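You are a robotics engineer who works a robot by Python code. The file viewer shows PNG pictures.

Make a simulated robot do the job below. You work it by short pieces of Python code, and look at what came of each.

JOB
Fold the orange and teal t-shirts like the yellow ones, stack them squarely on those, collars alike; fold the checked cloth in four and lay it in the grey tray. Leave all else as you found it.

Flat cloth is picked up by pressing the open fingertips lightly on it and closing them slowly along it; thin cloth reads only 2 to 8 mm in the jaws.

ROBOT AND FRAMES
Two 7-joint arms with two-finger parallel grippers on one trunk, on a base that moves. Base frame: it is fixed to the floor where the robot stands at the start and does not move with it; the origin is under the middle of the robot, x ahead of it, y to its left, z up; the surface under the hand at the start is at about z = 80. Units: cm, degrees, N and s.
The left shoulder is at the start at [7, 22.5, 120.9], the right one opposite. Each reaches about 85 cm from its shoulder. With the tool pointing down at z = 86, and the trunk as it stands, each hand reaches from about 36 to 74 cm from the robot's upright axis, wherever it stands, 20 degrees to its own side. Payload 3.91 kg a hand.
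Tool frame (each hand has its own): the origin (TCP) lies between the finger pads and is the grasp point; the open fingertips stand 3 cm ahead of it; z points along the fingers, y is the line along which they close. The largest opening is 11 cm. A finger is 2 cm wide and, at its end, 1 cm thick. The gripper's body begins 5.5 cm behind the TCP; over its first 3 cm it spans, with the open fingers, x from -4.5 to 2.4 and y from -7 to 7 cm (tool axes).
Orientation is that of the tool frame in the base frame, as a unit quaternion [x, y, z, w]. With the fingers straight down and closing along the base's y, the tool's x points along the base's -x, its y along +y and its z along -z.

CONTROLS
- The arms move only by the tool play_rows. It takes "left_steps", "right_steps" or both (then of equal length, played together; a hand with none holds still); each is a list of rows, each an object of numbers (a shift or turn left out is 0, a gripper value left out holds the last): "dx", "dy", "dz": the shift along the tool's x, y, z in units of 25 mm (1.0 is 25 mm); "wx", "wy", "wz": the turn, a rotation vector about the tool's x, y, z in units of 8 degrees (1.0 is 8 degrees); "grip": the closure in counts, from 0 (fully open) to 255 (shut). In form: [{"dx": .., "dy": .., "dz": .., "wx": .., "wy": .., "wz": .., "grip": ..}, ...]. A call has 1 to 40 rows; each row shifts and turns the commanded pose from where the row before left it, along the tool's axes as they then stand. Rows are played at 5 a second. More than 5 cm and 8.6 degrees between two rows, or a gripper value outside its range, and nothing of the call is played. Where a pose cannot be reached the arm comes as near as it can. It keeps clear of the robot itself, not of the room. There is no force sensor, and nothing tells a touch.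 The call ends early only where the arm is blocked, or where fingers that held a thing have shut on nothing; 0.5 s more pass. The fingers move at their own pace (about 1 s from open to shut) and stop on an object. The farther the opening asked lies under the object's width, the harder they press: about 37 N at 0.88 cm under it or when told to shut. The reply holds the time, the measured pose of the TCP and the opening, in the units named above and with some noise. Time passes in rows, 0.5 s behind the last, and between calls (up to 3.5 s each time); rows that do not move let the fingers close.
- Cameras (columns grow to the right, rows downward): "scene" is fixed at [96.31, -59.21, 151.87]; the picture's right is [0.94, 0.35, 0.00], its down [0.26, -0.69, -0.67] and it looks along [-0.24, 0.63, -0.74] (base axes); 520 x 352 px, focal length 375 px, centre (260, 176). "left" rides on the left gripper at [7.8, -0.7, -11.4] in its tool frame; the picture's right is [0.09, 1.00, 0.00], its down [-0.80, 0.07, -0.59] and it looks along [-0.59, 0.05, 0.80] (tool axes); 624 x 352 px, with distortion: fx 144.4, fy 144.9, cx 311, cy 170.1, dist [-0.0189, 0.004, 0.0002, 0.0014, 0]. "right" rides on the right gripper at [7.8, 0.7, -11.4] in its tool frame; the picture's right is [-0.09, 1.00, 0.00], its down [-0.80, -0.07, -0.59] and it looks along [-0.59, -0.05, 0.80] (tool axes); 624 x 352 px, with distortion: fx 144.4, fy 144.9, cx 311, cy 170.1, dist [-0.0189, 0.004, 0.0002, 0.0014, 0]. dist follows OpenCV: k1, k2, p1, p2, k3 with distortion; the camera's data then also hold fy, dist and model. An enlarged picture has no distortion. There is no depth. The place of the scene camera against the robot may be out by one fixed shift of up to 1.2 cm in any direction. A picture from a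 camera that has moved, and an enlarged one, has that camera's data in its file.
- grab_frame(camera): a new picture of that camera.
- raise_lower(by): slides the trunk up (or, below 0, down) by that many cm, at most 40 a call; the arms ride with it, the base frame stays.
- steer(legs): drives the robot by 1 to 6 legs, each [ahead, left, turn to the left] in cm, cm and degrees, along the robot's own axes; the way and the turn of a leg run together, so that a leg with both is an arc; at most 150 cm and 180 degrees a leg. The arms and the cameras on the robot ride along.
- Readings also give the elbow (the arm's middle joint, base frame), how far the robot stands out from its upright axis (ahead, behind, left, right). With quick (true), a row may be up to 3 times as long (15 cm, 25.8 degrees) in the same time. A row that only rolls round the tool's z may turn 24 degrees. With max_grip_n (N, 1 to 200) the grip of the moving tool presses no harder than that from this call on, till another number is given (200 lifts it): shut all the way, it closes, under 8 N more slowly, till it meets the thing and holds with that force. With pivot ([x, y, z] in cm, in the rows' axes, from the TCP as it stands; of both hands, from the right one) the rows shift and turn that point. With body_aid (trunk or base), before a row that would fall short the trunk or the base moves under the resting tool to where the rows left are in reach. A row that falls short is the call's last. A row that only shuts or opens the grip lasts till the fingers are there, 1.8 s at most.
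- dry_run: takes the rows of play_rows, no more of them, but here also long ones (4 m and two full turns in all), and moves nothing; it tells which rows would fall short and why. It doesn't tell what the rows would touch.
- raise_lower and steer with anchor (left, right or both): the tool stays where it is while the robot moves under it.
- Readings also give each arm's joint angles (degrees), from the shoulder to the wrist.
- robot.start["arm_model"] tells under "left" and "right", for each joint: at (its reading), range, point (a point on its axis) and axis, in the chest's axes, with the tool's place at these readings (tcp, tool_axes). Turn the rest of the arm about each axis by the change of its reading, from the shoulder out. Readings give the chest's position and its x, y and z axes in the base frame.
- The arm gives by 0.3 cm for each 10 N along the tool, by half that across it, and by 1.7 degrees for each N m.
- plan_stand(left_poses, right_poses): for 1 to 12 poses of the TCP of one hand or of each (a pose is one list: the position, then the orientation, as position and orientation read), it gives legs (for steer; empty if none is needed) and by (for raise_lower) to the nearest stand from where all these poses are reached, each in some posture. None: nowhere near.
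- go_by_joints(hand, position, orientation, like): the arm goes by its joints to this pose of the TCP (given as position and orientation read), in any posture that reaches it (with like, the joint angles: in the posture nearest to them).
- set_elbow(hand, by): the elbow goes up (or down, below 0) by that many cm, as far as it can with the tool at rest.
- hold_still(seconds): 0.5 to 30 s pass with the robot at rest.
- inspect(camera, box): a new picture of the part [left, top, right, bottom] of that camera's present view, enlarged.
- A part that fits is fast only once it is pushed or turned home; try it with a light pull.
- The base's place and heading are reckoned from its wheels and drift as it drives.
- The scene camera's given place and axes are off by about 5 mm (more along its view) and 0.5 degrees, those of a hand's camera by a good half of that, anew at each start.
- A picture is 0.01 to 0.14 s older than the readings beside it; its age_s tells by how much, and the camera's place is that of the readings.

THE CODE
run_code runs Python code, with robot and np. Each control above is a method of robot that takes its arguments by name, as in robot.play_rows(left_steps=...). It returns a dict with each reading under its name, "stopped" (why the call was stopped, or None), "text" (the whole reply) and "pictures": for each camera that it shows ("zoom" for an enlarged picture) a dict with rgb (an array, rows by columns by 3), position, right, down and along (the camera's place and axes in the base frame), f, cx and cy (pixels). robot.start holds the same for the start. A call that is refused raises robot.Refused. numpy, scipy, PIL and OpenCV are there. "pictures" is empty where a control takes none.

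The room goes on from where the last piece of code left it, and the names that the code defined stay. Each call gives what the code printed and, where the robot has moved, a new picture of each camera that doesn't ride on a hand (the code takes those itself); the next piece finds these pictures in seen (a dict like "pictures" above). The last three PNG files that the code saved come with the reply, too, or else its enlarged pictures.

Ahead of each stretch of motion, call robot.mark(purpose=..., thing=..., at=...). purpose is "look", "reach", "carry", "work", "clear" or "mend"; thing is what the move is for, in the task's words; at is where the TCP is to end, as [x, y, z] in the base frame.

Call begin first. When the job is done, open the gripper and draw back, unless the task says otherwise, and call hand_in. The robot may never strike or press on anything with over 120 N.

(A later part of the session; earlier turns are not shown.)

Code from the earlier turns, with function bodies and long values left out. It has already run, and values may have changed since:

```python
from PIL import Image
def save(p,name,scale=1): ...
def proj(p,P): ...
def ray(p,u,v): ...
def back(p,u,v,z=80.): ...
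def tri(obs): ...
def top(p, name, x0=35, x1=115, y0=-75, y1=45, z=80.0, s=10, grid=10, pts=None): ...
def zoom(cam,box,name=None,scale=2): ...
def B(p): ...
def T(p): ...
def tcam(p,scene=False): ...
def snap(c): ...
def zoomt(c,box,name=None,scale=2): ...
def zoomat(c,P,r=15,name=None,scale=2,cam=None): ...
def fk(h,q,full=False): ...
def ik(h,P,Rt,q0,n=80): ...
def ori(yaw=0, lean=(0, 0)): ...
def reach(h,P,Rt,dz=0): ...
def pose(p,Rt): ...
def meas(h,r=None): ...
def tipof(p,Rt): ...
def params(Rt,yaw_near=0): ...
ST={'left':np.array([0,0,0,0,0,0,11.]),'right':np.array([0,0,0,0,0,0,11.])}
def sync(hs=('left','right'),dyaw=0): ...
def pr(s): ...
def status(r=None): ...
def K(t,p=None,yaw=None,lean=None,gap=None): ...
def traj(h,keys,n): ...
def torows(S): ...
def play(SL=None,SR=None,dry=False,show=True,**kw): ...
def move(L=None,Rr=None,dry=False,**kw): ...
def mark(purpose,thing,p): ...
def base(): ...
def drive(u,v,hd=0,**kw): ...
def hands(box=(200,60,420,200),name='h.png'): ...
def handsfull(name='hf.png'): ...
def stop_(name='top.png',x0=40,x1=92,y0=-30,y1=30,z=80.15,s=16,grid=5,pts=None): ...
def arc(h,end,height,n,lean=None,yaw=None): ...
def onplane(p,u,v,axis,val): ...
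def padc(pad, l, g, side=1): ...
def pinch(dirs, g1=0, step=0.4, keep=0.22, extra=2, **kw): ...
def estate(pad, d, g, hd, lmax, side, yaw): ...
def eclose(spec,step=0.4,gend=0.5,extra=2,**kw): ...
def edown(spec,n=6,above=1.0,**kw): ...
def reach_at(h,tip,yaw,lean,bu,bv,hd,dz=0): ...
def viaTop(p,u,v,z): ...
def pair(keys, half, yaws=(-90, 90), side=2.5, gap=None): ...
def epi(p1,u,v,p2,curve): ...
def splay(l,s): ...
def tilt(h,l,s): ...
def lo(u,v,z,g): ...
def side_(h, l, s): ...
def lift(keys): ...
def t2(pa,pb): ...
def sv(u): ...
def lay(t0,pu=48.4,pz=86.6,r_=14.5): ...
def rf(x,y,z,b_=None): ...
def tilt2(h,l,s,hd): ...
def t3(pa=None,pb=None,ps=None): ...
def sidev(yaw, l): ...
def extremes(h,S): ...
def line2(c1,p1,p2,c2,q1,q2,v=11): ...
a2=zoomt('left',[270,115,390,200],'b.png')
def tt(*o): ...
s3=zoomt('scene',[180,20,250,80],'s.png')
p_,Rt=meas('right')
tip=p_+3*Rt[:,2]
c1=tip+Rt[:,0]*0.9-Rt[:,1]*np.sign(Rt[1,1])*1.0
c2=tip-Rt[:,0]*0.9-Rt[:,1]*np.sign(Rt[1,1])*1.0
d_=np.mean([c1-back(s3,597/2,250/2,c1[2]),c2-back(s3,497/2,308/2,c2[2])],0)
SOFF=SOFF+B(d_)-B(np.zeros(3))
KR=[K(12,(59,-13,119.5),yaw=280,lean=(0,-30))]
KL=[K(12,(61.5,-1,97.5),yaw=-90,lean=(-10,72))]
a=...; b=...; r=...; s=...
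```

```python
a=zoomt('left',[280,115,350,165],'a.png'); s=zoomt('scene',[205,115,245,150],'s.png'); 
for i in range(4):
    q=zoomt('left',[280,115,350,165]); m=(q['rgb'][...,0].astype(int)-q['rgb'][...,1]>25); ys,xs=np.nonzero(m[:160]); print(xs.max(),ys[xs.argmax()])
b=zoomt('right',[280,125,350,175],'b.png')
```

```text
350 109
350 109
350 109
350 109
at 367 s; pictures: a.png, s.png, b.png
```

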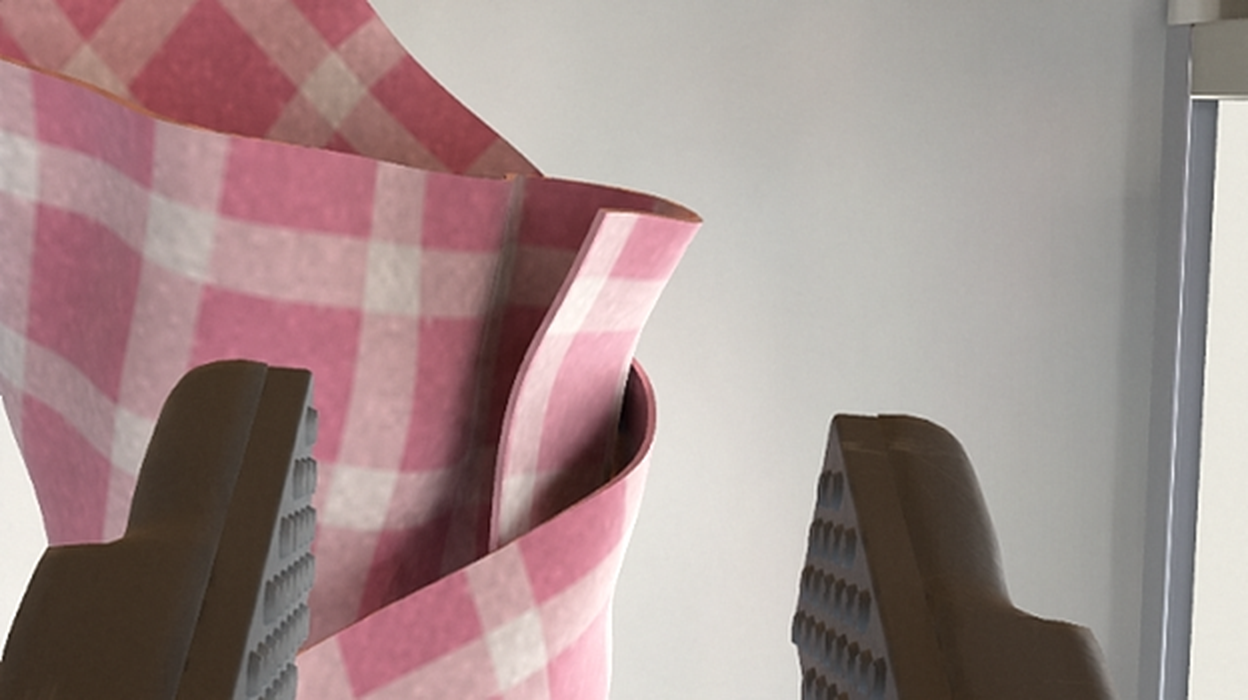

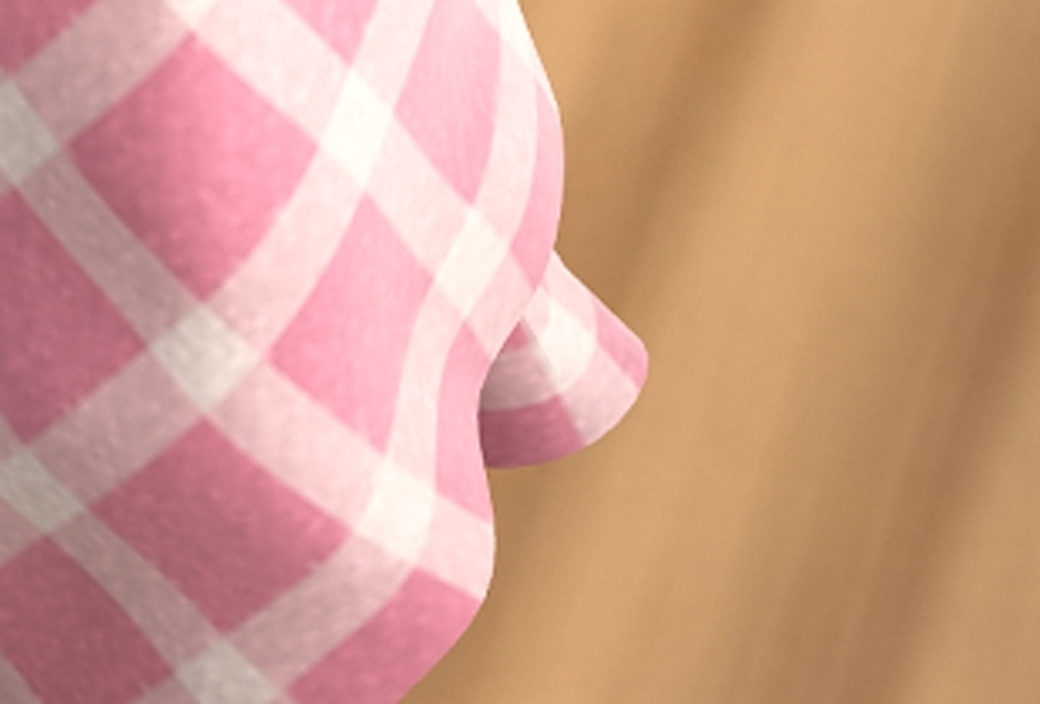

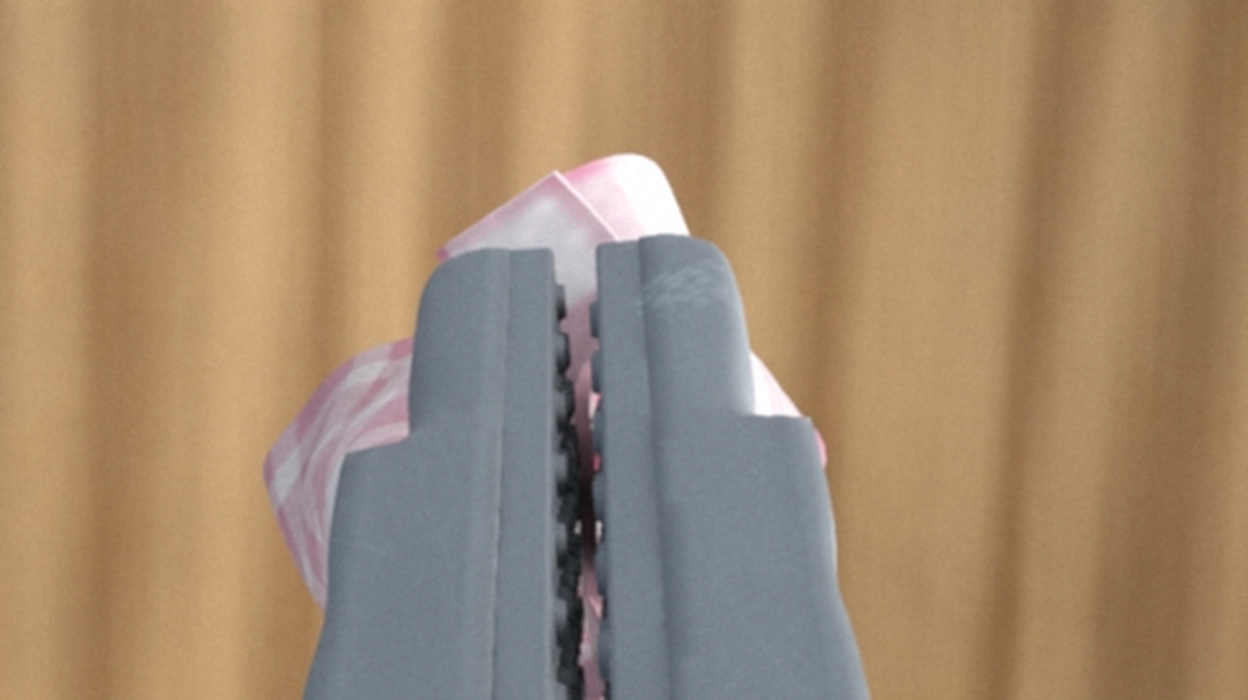

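```python
Pb=tt((a,703,220),(s,648,365)); print('apex',Pb)
for v in(-12.5,-11.5,-10.5):
    print(v,[np.round(onplane(a,x/2,y/2,1,v),2).tolist() for x,y in((602,210),(575,305),(520,380),(495,500),(520,540))])
print('stripe h',np.linalg.norm(onplane(a,575/2,305/2,1,-11)-onplane(a,510/2,500/2,1,-11)))
print('inner',[np.round(onplane(a,x/2,y/2,1,-12),2).tolist() for x,y in((505,180),(400,165),(480,300))])
p_,Rt=meas('left'); print(Rt[:,2],Rt[:,1],Rt[:,0],a['position'])
```

```text
apex (array([ 65.12, -14.17,  96.25]), [0.1, 0.1])
-12.5 [[63.55, -12.5, 95.92], [63.13, -12.5, 97.13], [62.33, -12.5, 98.07], [61.89, -12.5, 99.67], [62.2, -12.5, 100.25]]
-11.5 [[63.41, -11.5, 95.86], [63.01, -11.5, 97.02], [62.24, -11.5, 97.93], [61.81, -11.5, 99.47], [62.11, -11.5, 100.04]]
-10.5 [[63.27, -10.5, 95.8], [62.88, -10.5, 96.92], [62.14, -10.5, 97.79], [61.73, -10.5, 99.28], [62.02, -10.5, 99.82]]
stripe h 2.609753305592158
inner [[62.25, -12.0, 95.45], [60.92, -12.0, 95.19], [61.82, -12.0, 96.93]]
[ 0.13600961 -0.9444777  -0.29910408] [0.98589946 0.09932545 0.13467262] [ 0.09748664  0.31320332 -0.94466927] [59.74581891 14.86847747 94.26      ]
at 367 s; pictures: none, as the robot has not moved
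```

```python
ap=a
ln=np.array([-0.49,0.87])*79; Rg=ori(-82,ln); dg=Rg[:,2]; print(dg,Rg[:,1])
G=np.array([64.0,-13.5,96.7])
KL=[K(7,G-5.0*dg,yaw=-82,lean=ln,gap=2.8)]
r=move(KL,None,dry=True)
if 'every row' in r['text']:
    mark('reach','checked cloth',G)
    r=move(KL,None)
    a=zoomt('left',[260,100,370,180],'a.png'); s=zoomt('scene',[195,95,265,155],'s.png')
```

```text
[ 0.4815256  -0.85495362 -0.19284033] [0.84581007 0.39565975 0.35785288]
left rows 7 max step 1.79 max turn 3.33
every row is in reach
t 369.2 stopped None base [13.58, -3.3, 11.7] chest z 120.6
  left tip [61.57 -9.29 97.67] ang [-82.  -38.5  68.7] gap 2.92 | cmd [ 61.59  -9.23  97.66 -82.   -38.71  68.73   2.8 ] q [51.3, 56.2, -81.4, 119.3, 0.5, -3.1, 38.7]
  right tip [ 59.   -13.08 119.47] ang [280.1   0.2 -30. ] gap 0.2 | cmd [ 59.  -13.  119.5 280.    0.  -30.    0. ] q [149.0, 39.7, -123.6, 102.5, -49.5, 56.1, -108.2]
at 370 s; pictures: scene, a.png, s.png
```

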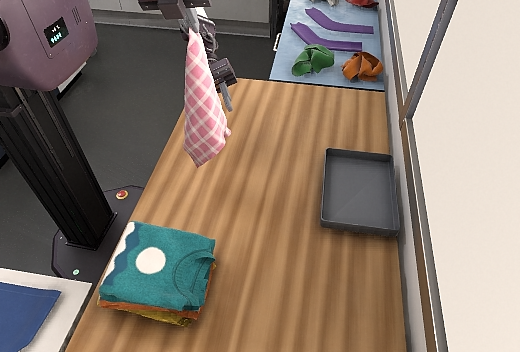

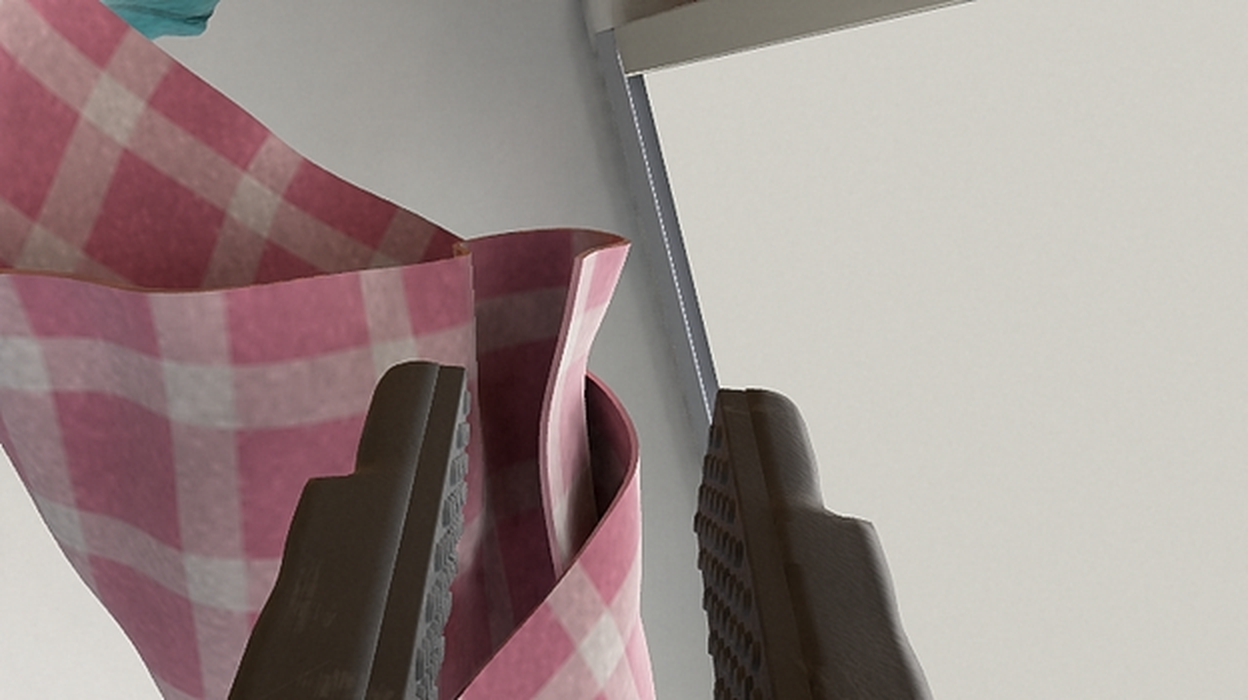

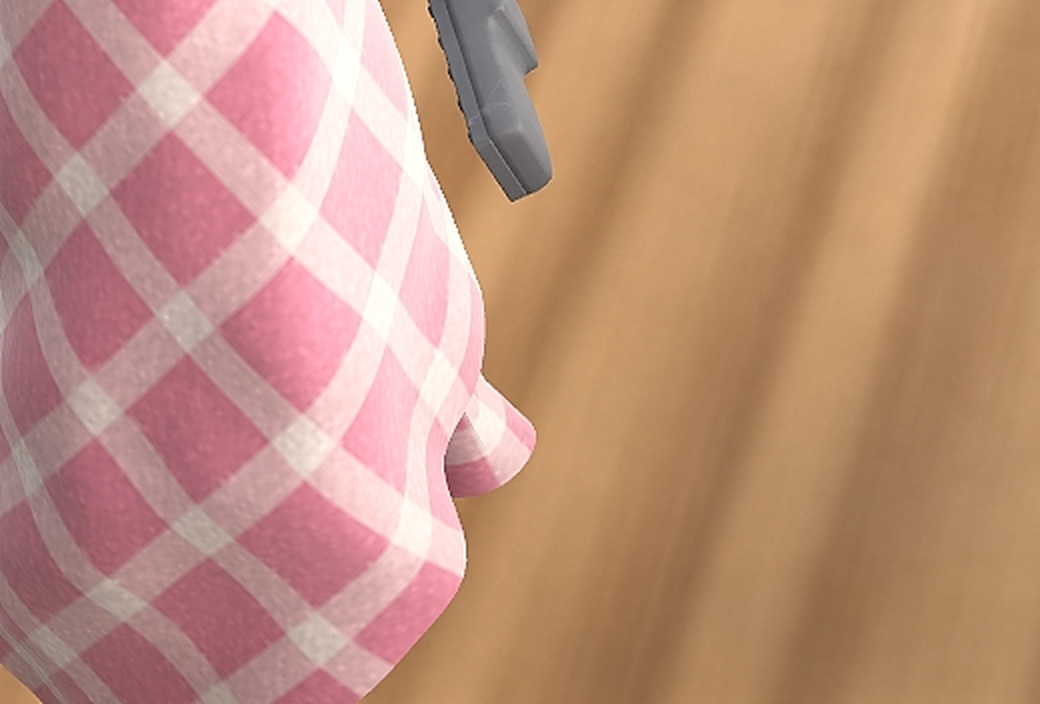

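```python
p_,Rt=meas('left'); tip=p_+3*Rt[:,2]
for n_,qa,qp in(('corner',(578,258),(602,210)),('apex',(630,241),(703,220)),('hem1',(568,308),(570,275)),('hem2',(556,345),(548,333)),('inner',(470,252),(510,178)),('innerstripe',(380,270),(400,165)),('flap',(580,555),(495,555)),('flapx',(605,640),(520,645))):
    P,e=tt((a,*qa),(ap,*qp)); print(n_,P,e,np.round(Rt.T@(P-tip),2))
```

```text
corner [ 63.56 -12.59  95.93] [0.0, 0.0] [ 0.94 -0.23  4.12]
apex [ 65.22 -14.18  96.24] [0.01, 0.01] [0.5  0.67 6.21]
hem1 [ 63.12 -12.51  96.65] [0.09, 0.09] [ 0.21 -0.31  3.7 ]
hem2 [ 62.87 -12.9   97.31] [0.22, 0.22] [-0.58 -0.44  3.78]
inner [ 62.53 -14.31  95.53] [0.0, 0.0] [ 0.49 -1.92  5.17]
innerstripe [ 61.   -14.12  95.28] [0.02, 0.02] [ 0.44 -3.23  4.33]
flap [ 61.87 -11.9  100.18] [0.14, 0.14] [-3.1   0.13  1.89]
flapx [ 62.06 -12.26 101.72] [0.04, 0.04] [-4.58  0.69  1.98]
at 370 s; pictures: none, as the robot has not moved
```

```python
t0=ST['left'][:3].copy(); Rg=ori(ST['left'][3],ST['left'][4:6])
P1=t0+Rg@[0,0.4,3.5]; P2=t0+Rg@[-0.05,0.4,5.7]; P3=t0+Rg@[-0.05,0.1,5.75]
KL=[K(3,P1,gap=2.3),K(6,P2,gap=2.3),K(7,P2,gap=1.6),K(10,P3,gap=0),K(12,P3,gap=0)]
mark('reach','checked cloth',P3)
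r=move(KL,None)
a=zoomt('left',[260,100,370,180],'a.png'); s=zoomt('scene',[195,95,265,155],'s.png')
```

```text
t 374.0 stopped None base [13.58, -3.3, 11.7] chest z 120.62
  left tip [ 64.47 -14.13  96.62] ang [-82.3 -38.5  68.6] gap 0.2 | cmd [ 64.43 -14.12  96.64 -82.   -38.71  68.73   0.  ] q [53.2, 44.8, -82.2, 110.5, -0.3, -5.7, 38.4]
  right tip [ 59.03 -13.11 119.47] ang [280.1   0.2 -30. ] gap 0.2 | cmd [ 59.  -13.  119.5 280.    0.  -30.    0. ] q [149.0, 39.8, -123.6, 102.5, -49.5, 56.0, -108.2]
at 374 s; pictures: scene, a.png, s.png
```

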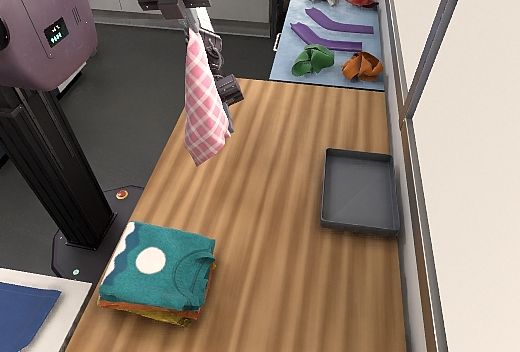

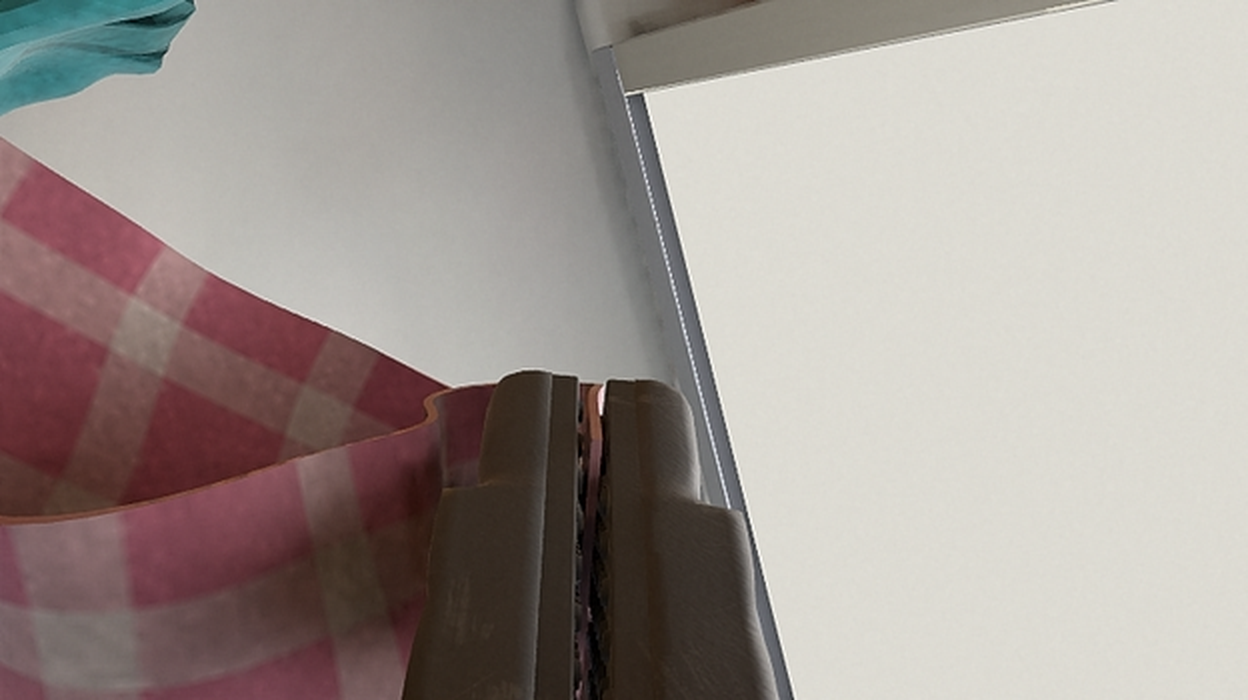

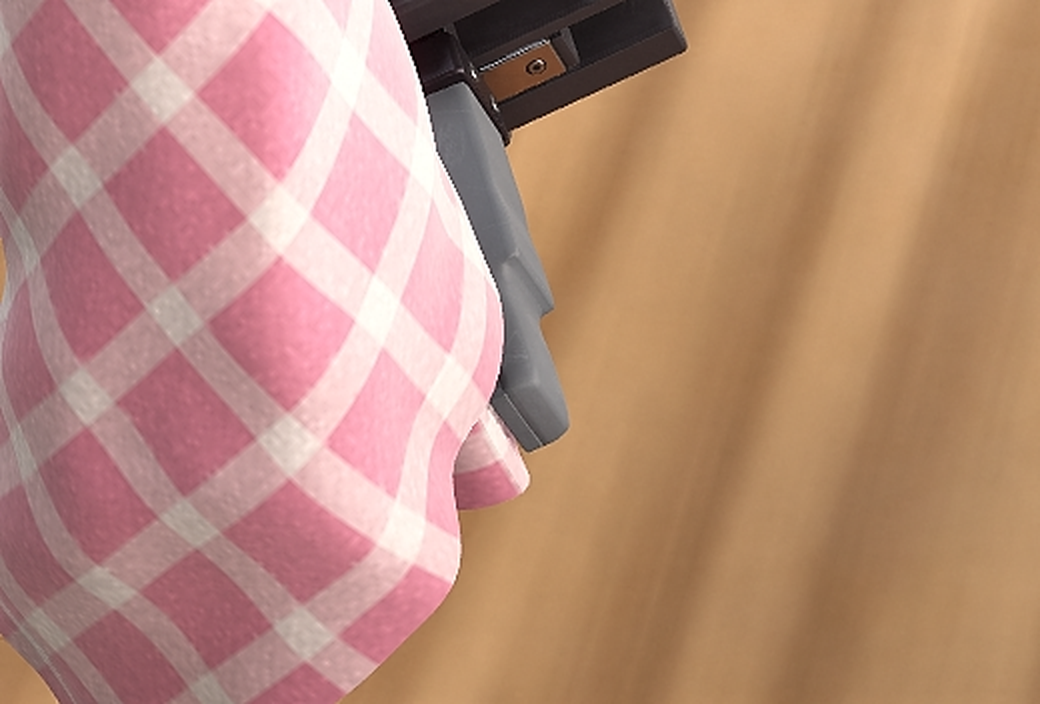

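```python
KL=[K(5,(60.5,-7,98.0),lean=(-30,62)),K(10,(57,0.5,103),yaw=-84,lean=(-18,45)),K(15,(58,4.6,108.5),yaw=-88,lean=(-6,22)),K(19,(59,5.6,110),yaw=-90,lean=(0,6))]
KR=[K(5,(60,-14,119)),K(10,(61,-15.3,117.5)),K(15,(60.5,-16.5,113.5)),K(19,(59,-17,110),yaw=272,lean=(0,-36))]
SL=traj('left',KL,19);SR=traj('right',KR,19); print(np.round(np.linalg.norm(SL[:,:3]-SR[:,:3],axis=1),1))
r=play(SL,SR,dry=True)
if 'every row' in r['text']:
    mark('work','checked cloth',(59,-5.7,110))
    r=play(SL,SR)
    a,b=hands((200,60,420,200),'h.png'); s=zoomt('scene',[140,20,320,180],'s.png')
```

```text
[23.5 23.3 22.9 22.5 22.2 22.1 22.  21.9 21.8 21.8 21.8 21.7 21.6 21.6 21.7 21.8 22.  22.2 22.5 22.6]
left rows 19 max step 2.17 max turn 5.22
right rows 19 max step 1.28 max turn 0.53
every row is in reach
t 378.2 stopped None base [13.58, -3.3, 11.7] chest z 120.68
  left tip [ 58.97   5.28 110.05] ang [-89.9  -0.1   5.7] gap 0.2 | cmd [ 59.    5.6 110.  -90.    0.    6.    0. ] q [129.5, 32.3, -106.7, 100.2, -84.1, 35.4, 66.0]
  right tip [ 59.02 -17.06 109.96] ang [272.4   0.  -36.2] gap 0.2 | cmd [ 59. -17. 110. 272.   0. -36.   0.] q [138.6, 54.2, -126.1, 111.4, -46.6, 44.3, -108.9]
at 381 s; pictures: scene, h.png, s.png
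```

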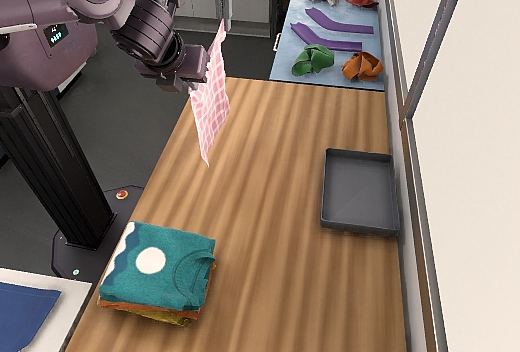

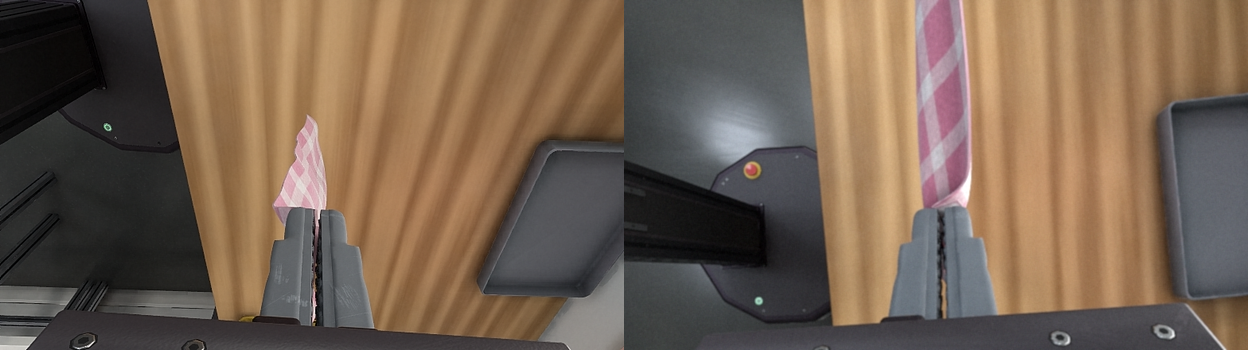

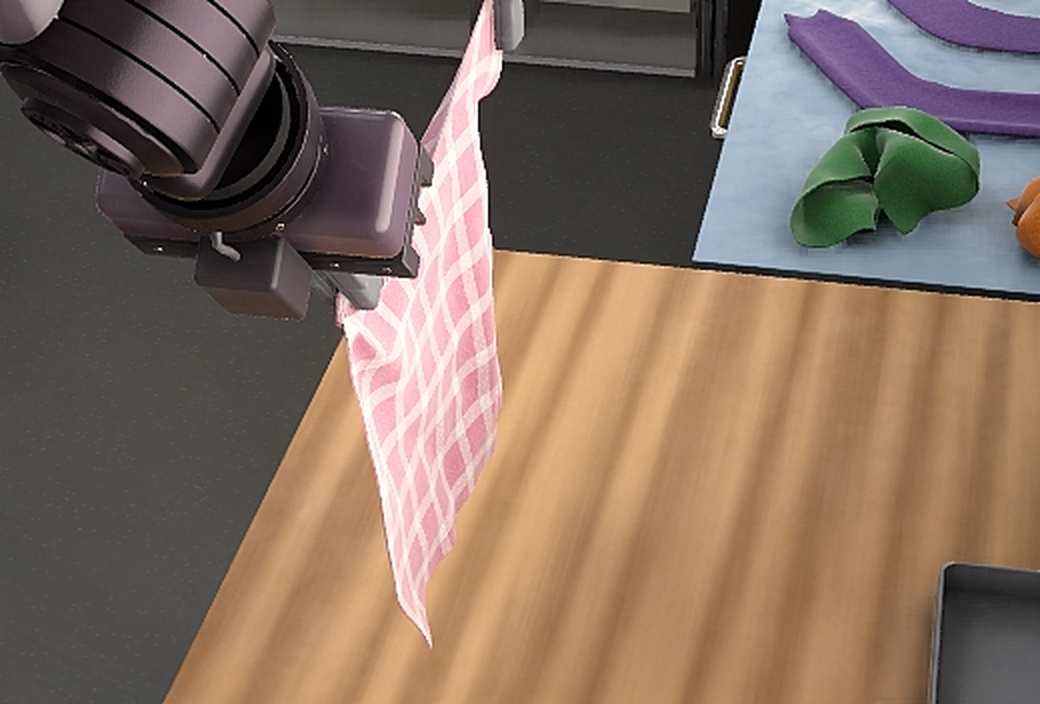

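```python
b=zoomt('right',[200,0,420,150],'b.png'); a=zoomt('left',[255,90,365,165],'a.png'); s=zoomt('scene',[170,10,260,175],'s.png')
```

```text
at 381 s; pictures: b.png, a.png, s.png
```

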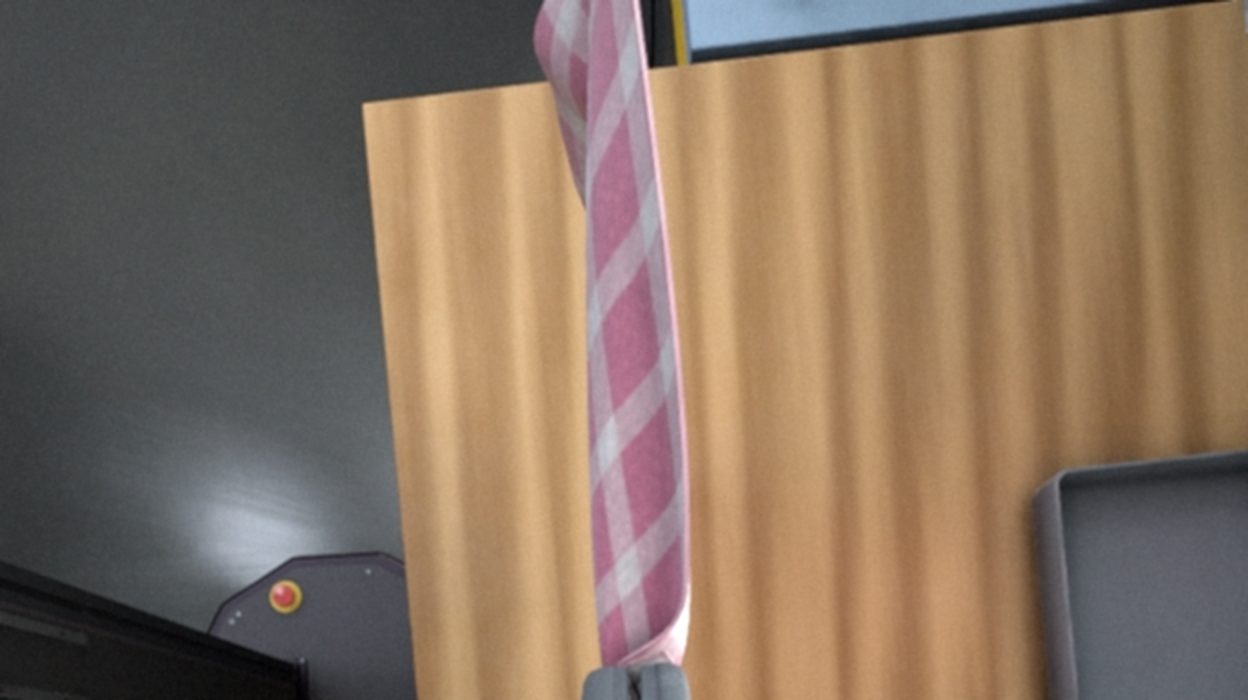

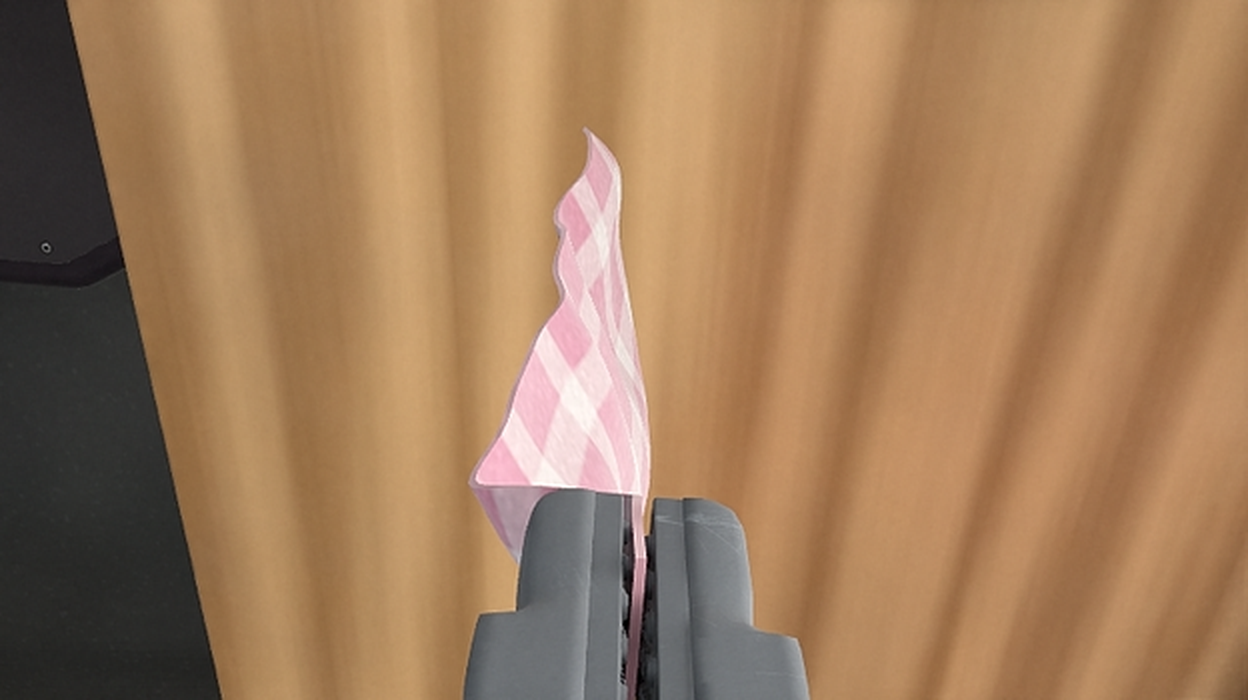

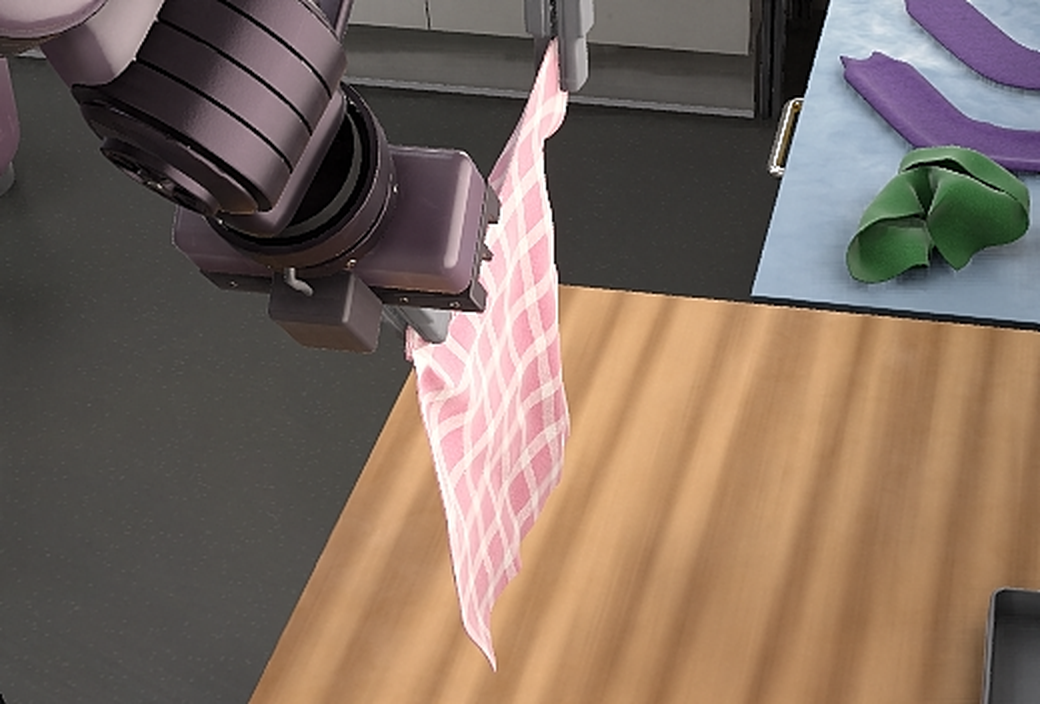

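```python
print('BL',tt((a,585,128),(s,571,428)),'BR',onplane(s,495/2,670/2,0,59.5),onplane(s,495/2,670/2,1,-19.5))
def two(keys,vl=5.6,vr=-17):
    KL=[K(t,(u,vl,z),lean=(l,sl)) for t,u,z,l,sl,sr in keys]; KR=[K(t,(u,vr,z),lean=(l,-sr)) for t,u,z,l,sl,sr in keys]
    return KL,KR
keys=[(4,56.5,105,0,6,35),(8,59.5,100.5,4,6,34),(13,66,95,6,6,32),(20,75,88.5,3,6,30)]
r=move(*two(keys),dry=True)
```

```text
BL (array([58.59,  3.65, 88.16]), [0.77, 0.77]) BR [ 59.5        -16.42514742  86.62978912] [ 60.66111303 -19.5         90.01919484]
left rows 20 max step 2.08 max turn 1.0
right rows 20 max step 2.08 max turn 1.02
every row is in reach
at 381 s; pictures: scene
```

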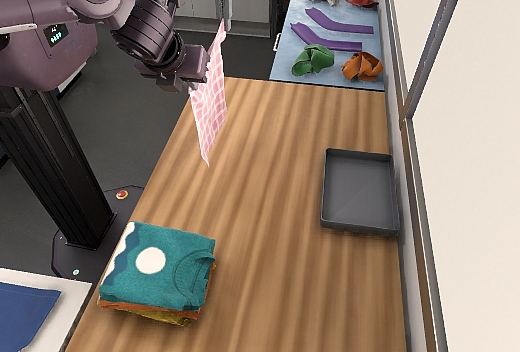

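```python
keys=[(4,58,104.5,0,6,35),(8,61,100.5,3,6,34),(14,68,95,5,6,32),(21,75.3,87.5,3,6,30)]
r=move(*two(keys),dry=True)
if 'every row' in r['text']:
    mark('work','checked cloth',(75.3,-5.7,87.5))
    r=move(*two(keys))
    a,b=handsfull('hf.png'); s=zoomt('scene',[170,70,330,210],'s.png')
```

```text
left rows 21 max step 1.97 max turn 0.75
right rows 21 max step 1.97 max turn 0.78
every row is in reach
t 385.8 stopped None base [13.58, -3.3, 11.7] chest z 120.63
  left tip [75.52  5.4  87.68] ang [-90.2   2.8   5.5] gap 0.2 | cmd [ 75.3   5.6  87.5 -90.    3.    6.    0. ] q [100.3, 5.6, -129.5, 48.2, -63.6, 38.4, 46.8]
  right tip [ 75.39 -16.9   87.5 ] ang [272.4   3.2 -30.7] gap 0.2 | cmd [ 75.3 -17.   87.5 272.    3.  -30.    0. ] q [99.7, 23.2, -129.6, 60.1, -36.1, 48.0, -126.1]
at 386 s; pictures: scene, hf.png, s.png
```

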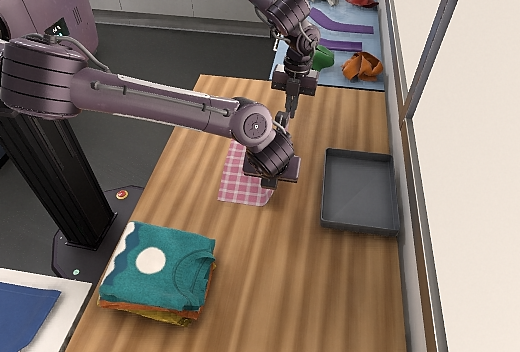

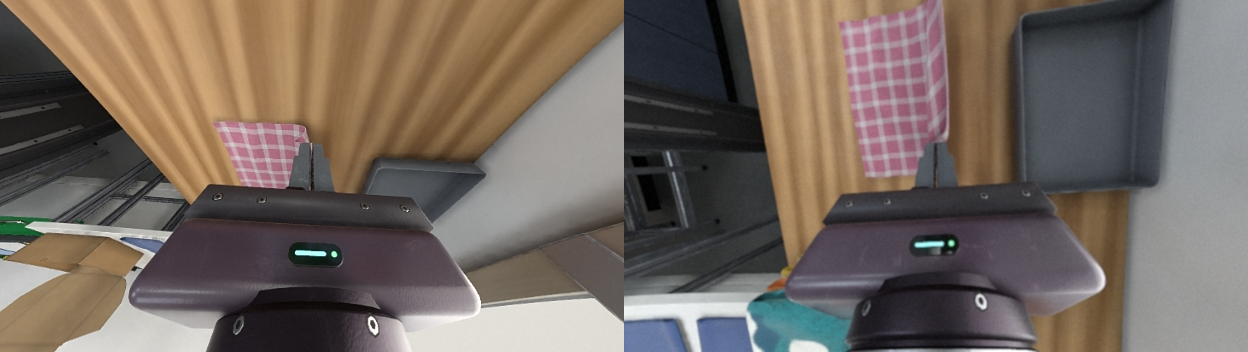

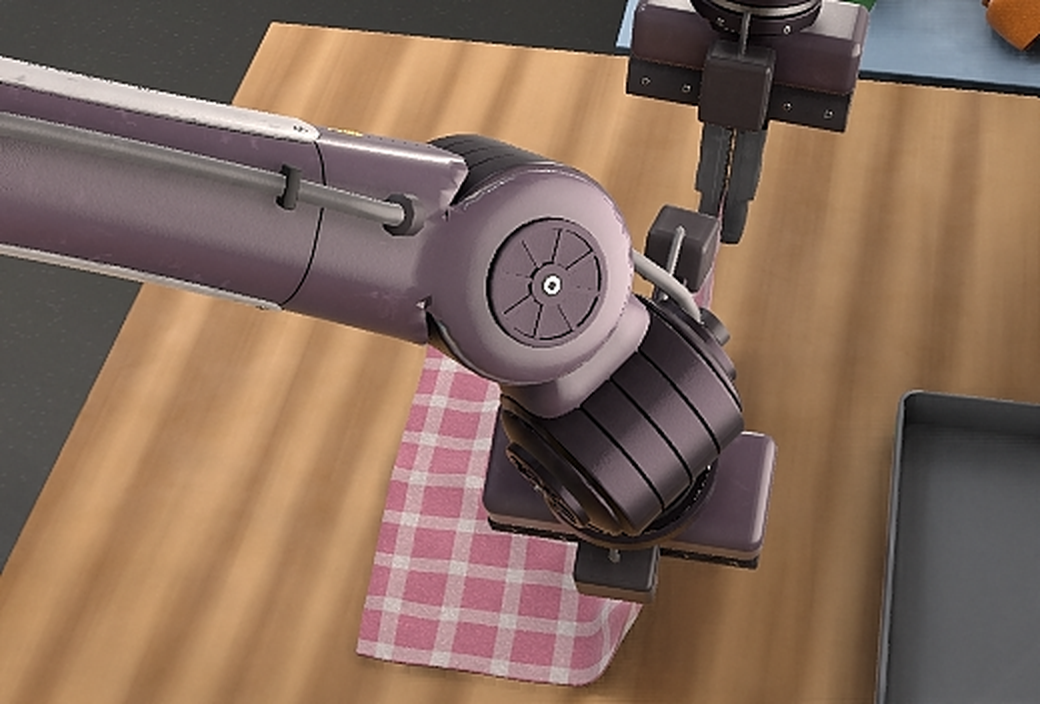

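```python
b=zoomt('right',[170,0,400,190],'b.png'); a=zoomt('left',[195,105,335,195],'a.png')
im1=top(a,None,52,82,-24,12,80.15,17,2); im2=top(b,None,52,82,-24,12,80.15,17,2)
Image.fromarray(np.hstack([np.array(im1),np.array(im2)])).save('top.png')
```

```text
at 386 s; pictures: b.png, a.png, top.png
```

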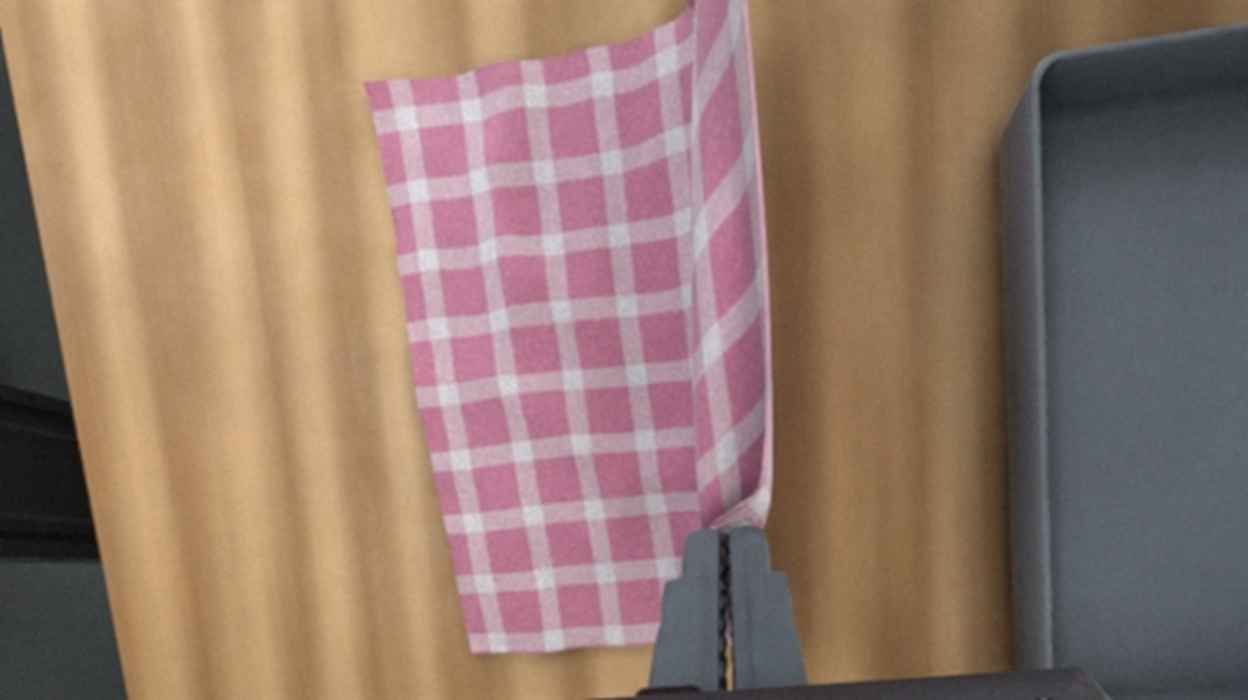

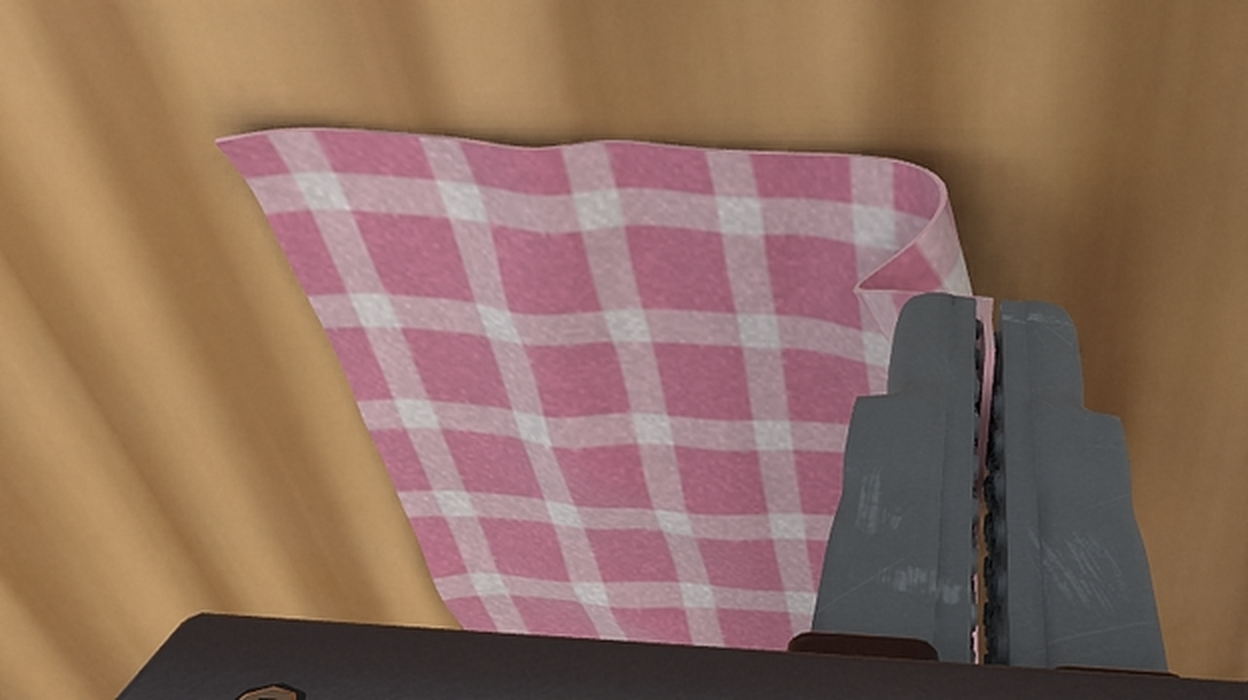

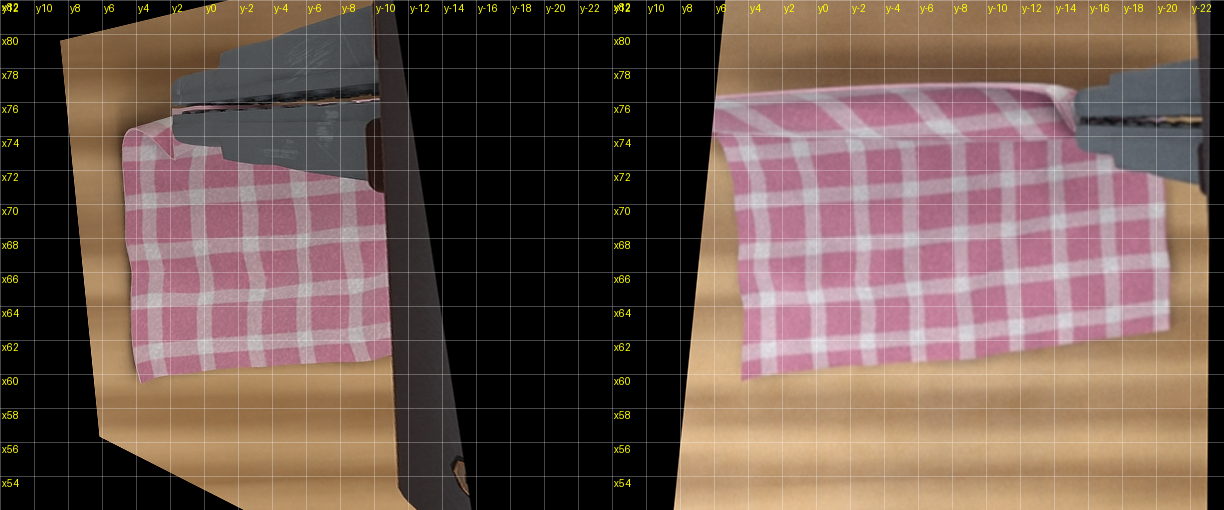

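```python
def two2(keys):
    KL=[K(t,(ul,v,z),lean=(l,sl),yaw=-90+yw) for t,ul,ur,v,z,l,sl,sr,yw in keys]; KR=[K(t,(ur,v-22.45,z),lean=(l,-sr),yaw=272+yw) for t,ul,ur,v,z,l,sl,sr,yw in keys]
    return KL,KR
keys=[(4,72,72.2,4.9,88.3,-6,6,28,1),(9,67,67.3,4.1,86.5,-20,5,24,3),(13,63.6,63.9,3.6,83.8,-32,3,20,5),(17,62.0,62.4,3.4,81.6,-38,2,18,6)]
KL,KR=two2(keys); print(extremes('right',traj('right',KR,17)),extremes('left',traj('left',KL,17)))
r=move(KL,KR,dry=True)
if 'every row' in r['text']:
    mark('work','checked cloth',(62.2,-7.8,81.6))
    r=move(KL,KR)
    b=zoomt('right',[190,0,420,190],'b.png'); a=zoomt('left',[250,80,420,195],'a.png'); s=zoomt('scene',[190,110,310,225],'s.png')
```

```text
(np.float64(83.0), np.float64(82.5)) (np.float64(82.9), np.float64(83.8))
left rows 17 max step 1.34 max turn 3.04
right rows 17 max step 1.33 max turn 3.29
every row is in reach
t 389.8 stopped None base [13.58, -3.3, 11.7] chest z 120.61
  left tip [62.04  3.31 81.59] ang [-84.4 -38.1   1.7] gap 0.2 | cmd [ 62.    3.4  81.6 -84.  -38.    2.    0. ] q [96.4, 26.6, -127.4, 114.7, -47.6, -46.0, 84.8]
  right tip [ 62.37 -19.01  81.59] ang [278.2 -37.7 -18.3] gap 0.2 | cmd [ 62.4  -19.05  81.6  278.   -38.   -18.     0.  ] q [90.0, 55.6, -128.6, 119.5, -11.8, -35.0, -149.8]
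at 390 s; pictures: scene, b.png, a.png, s.png
```

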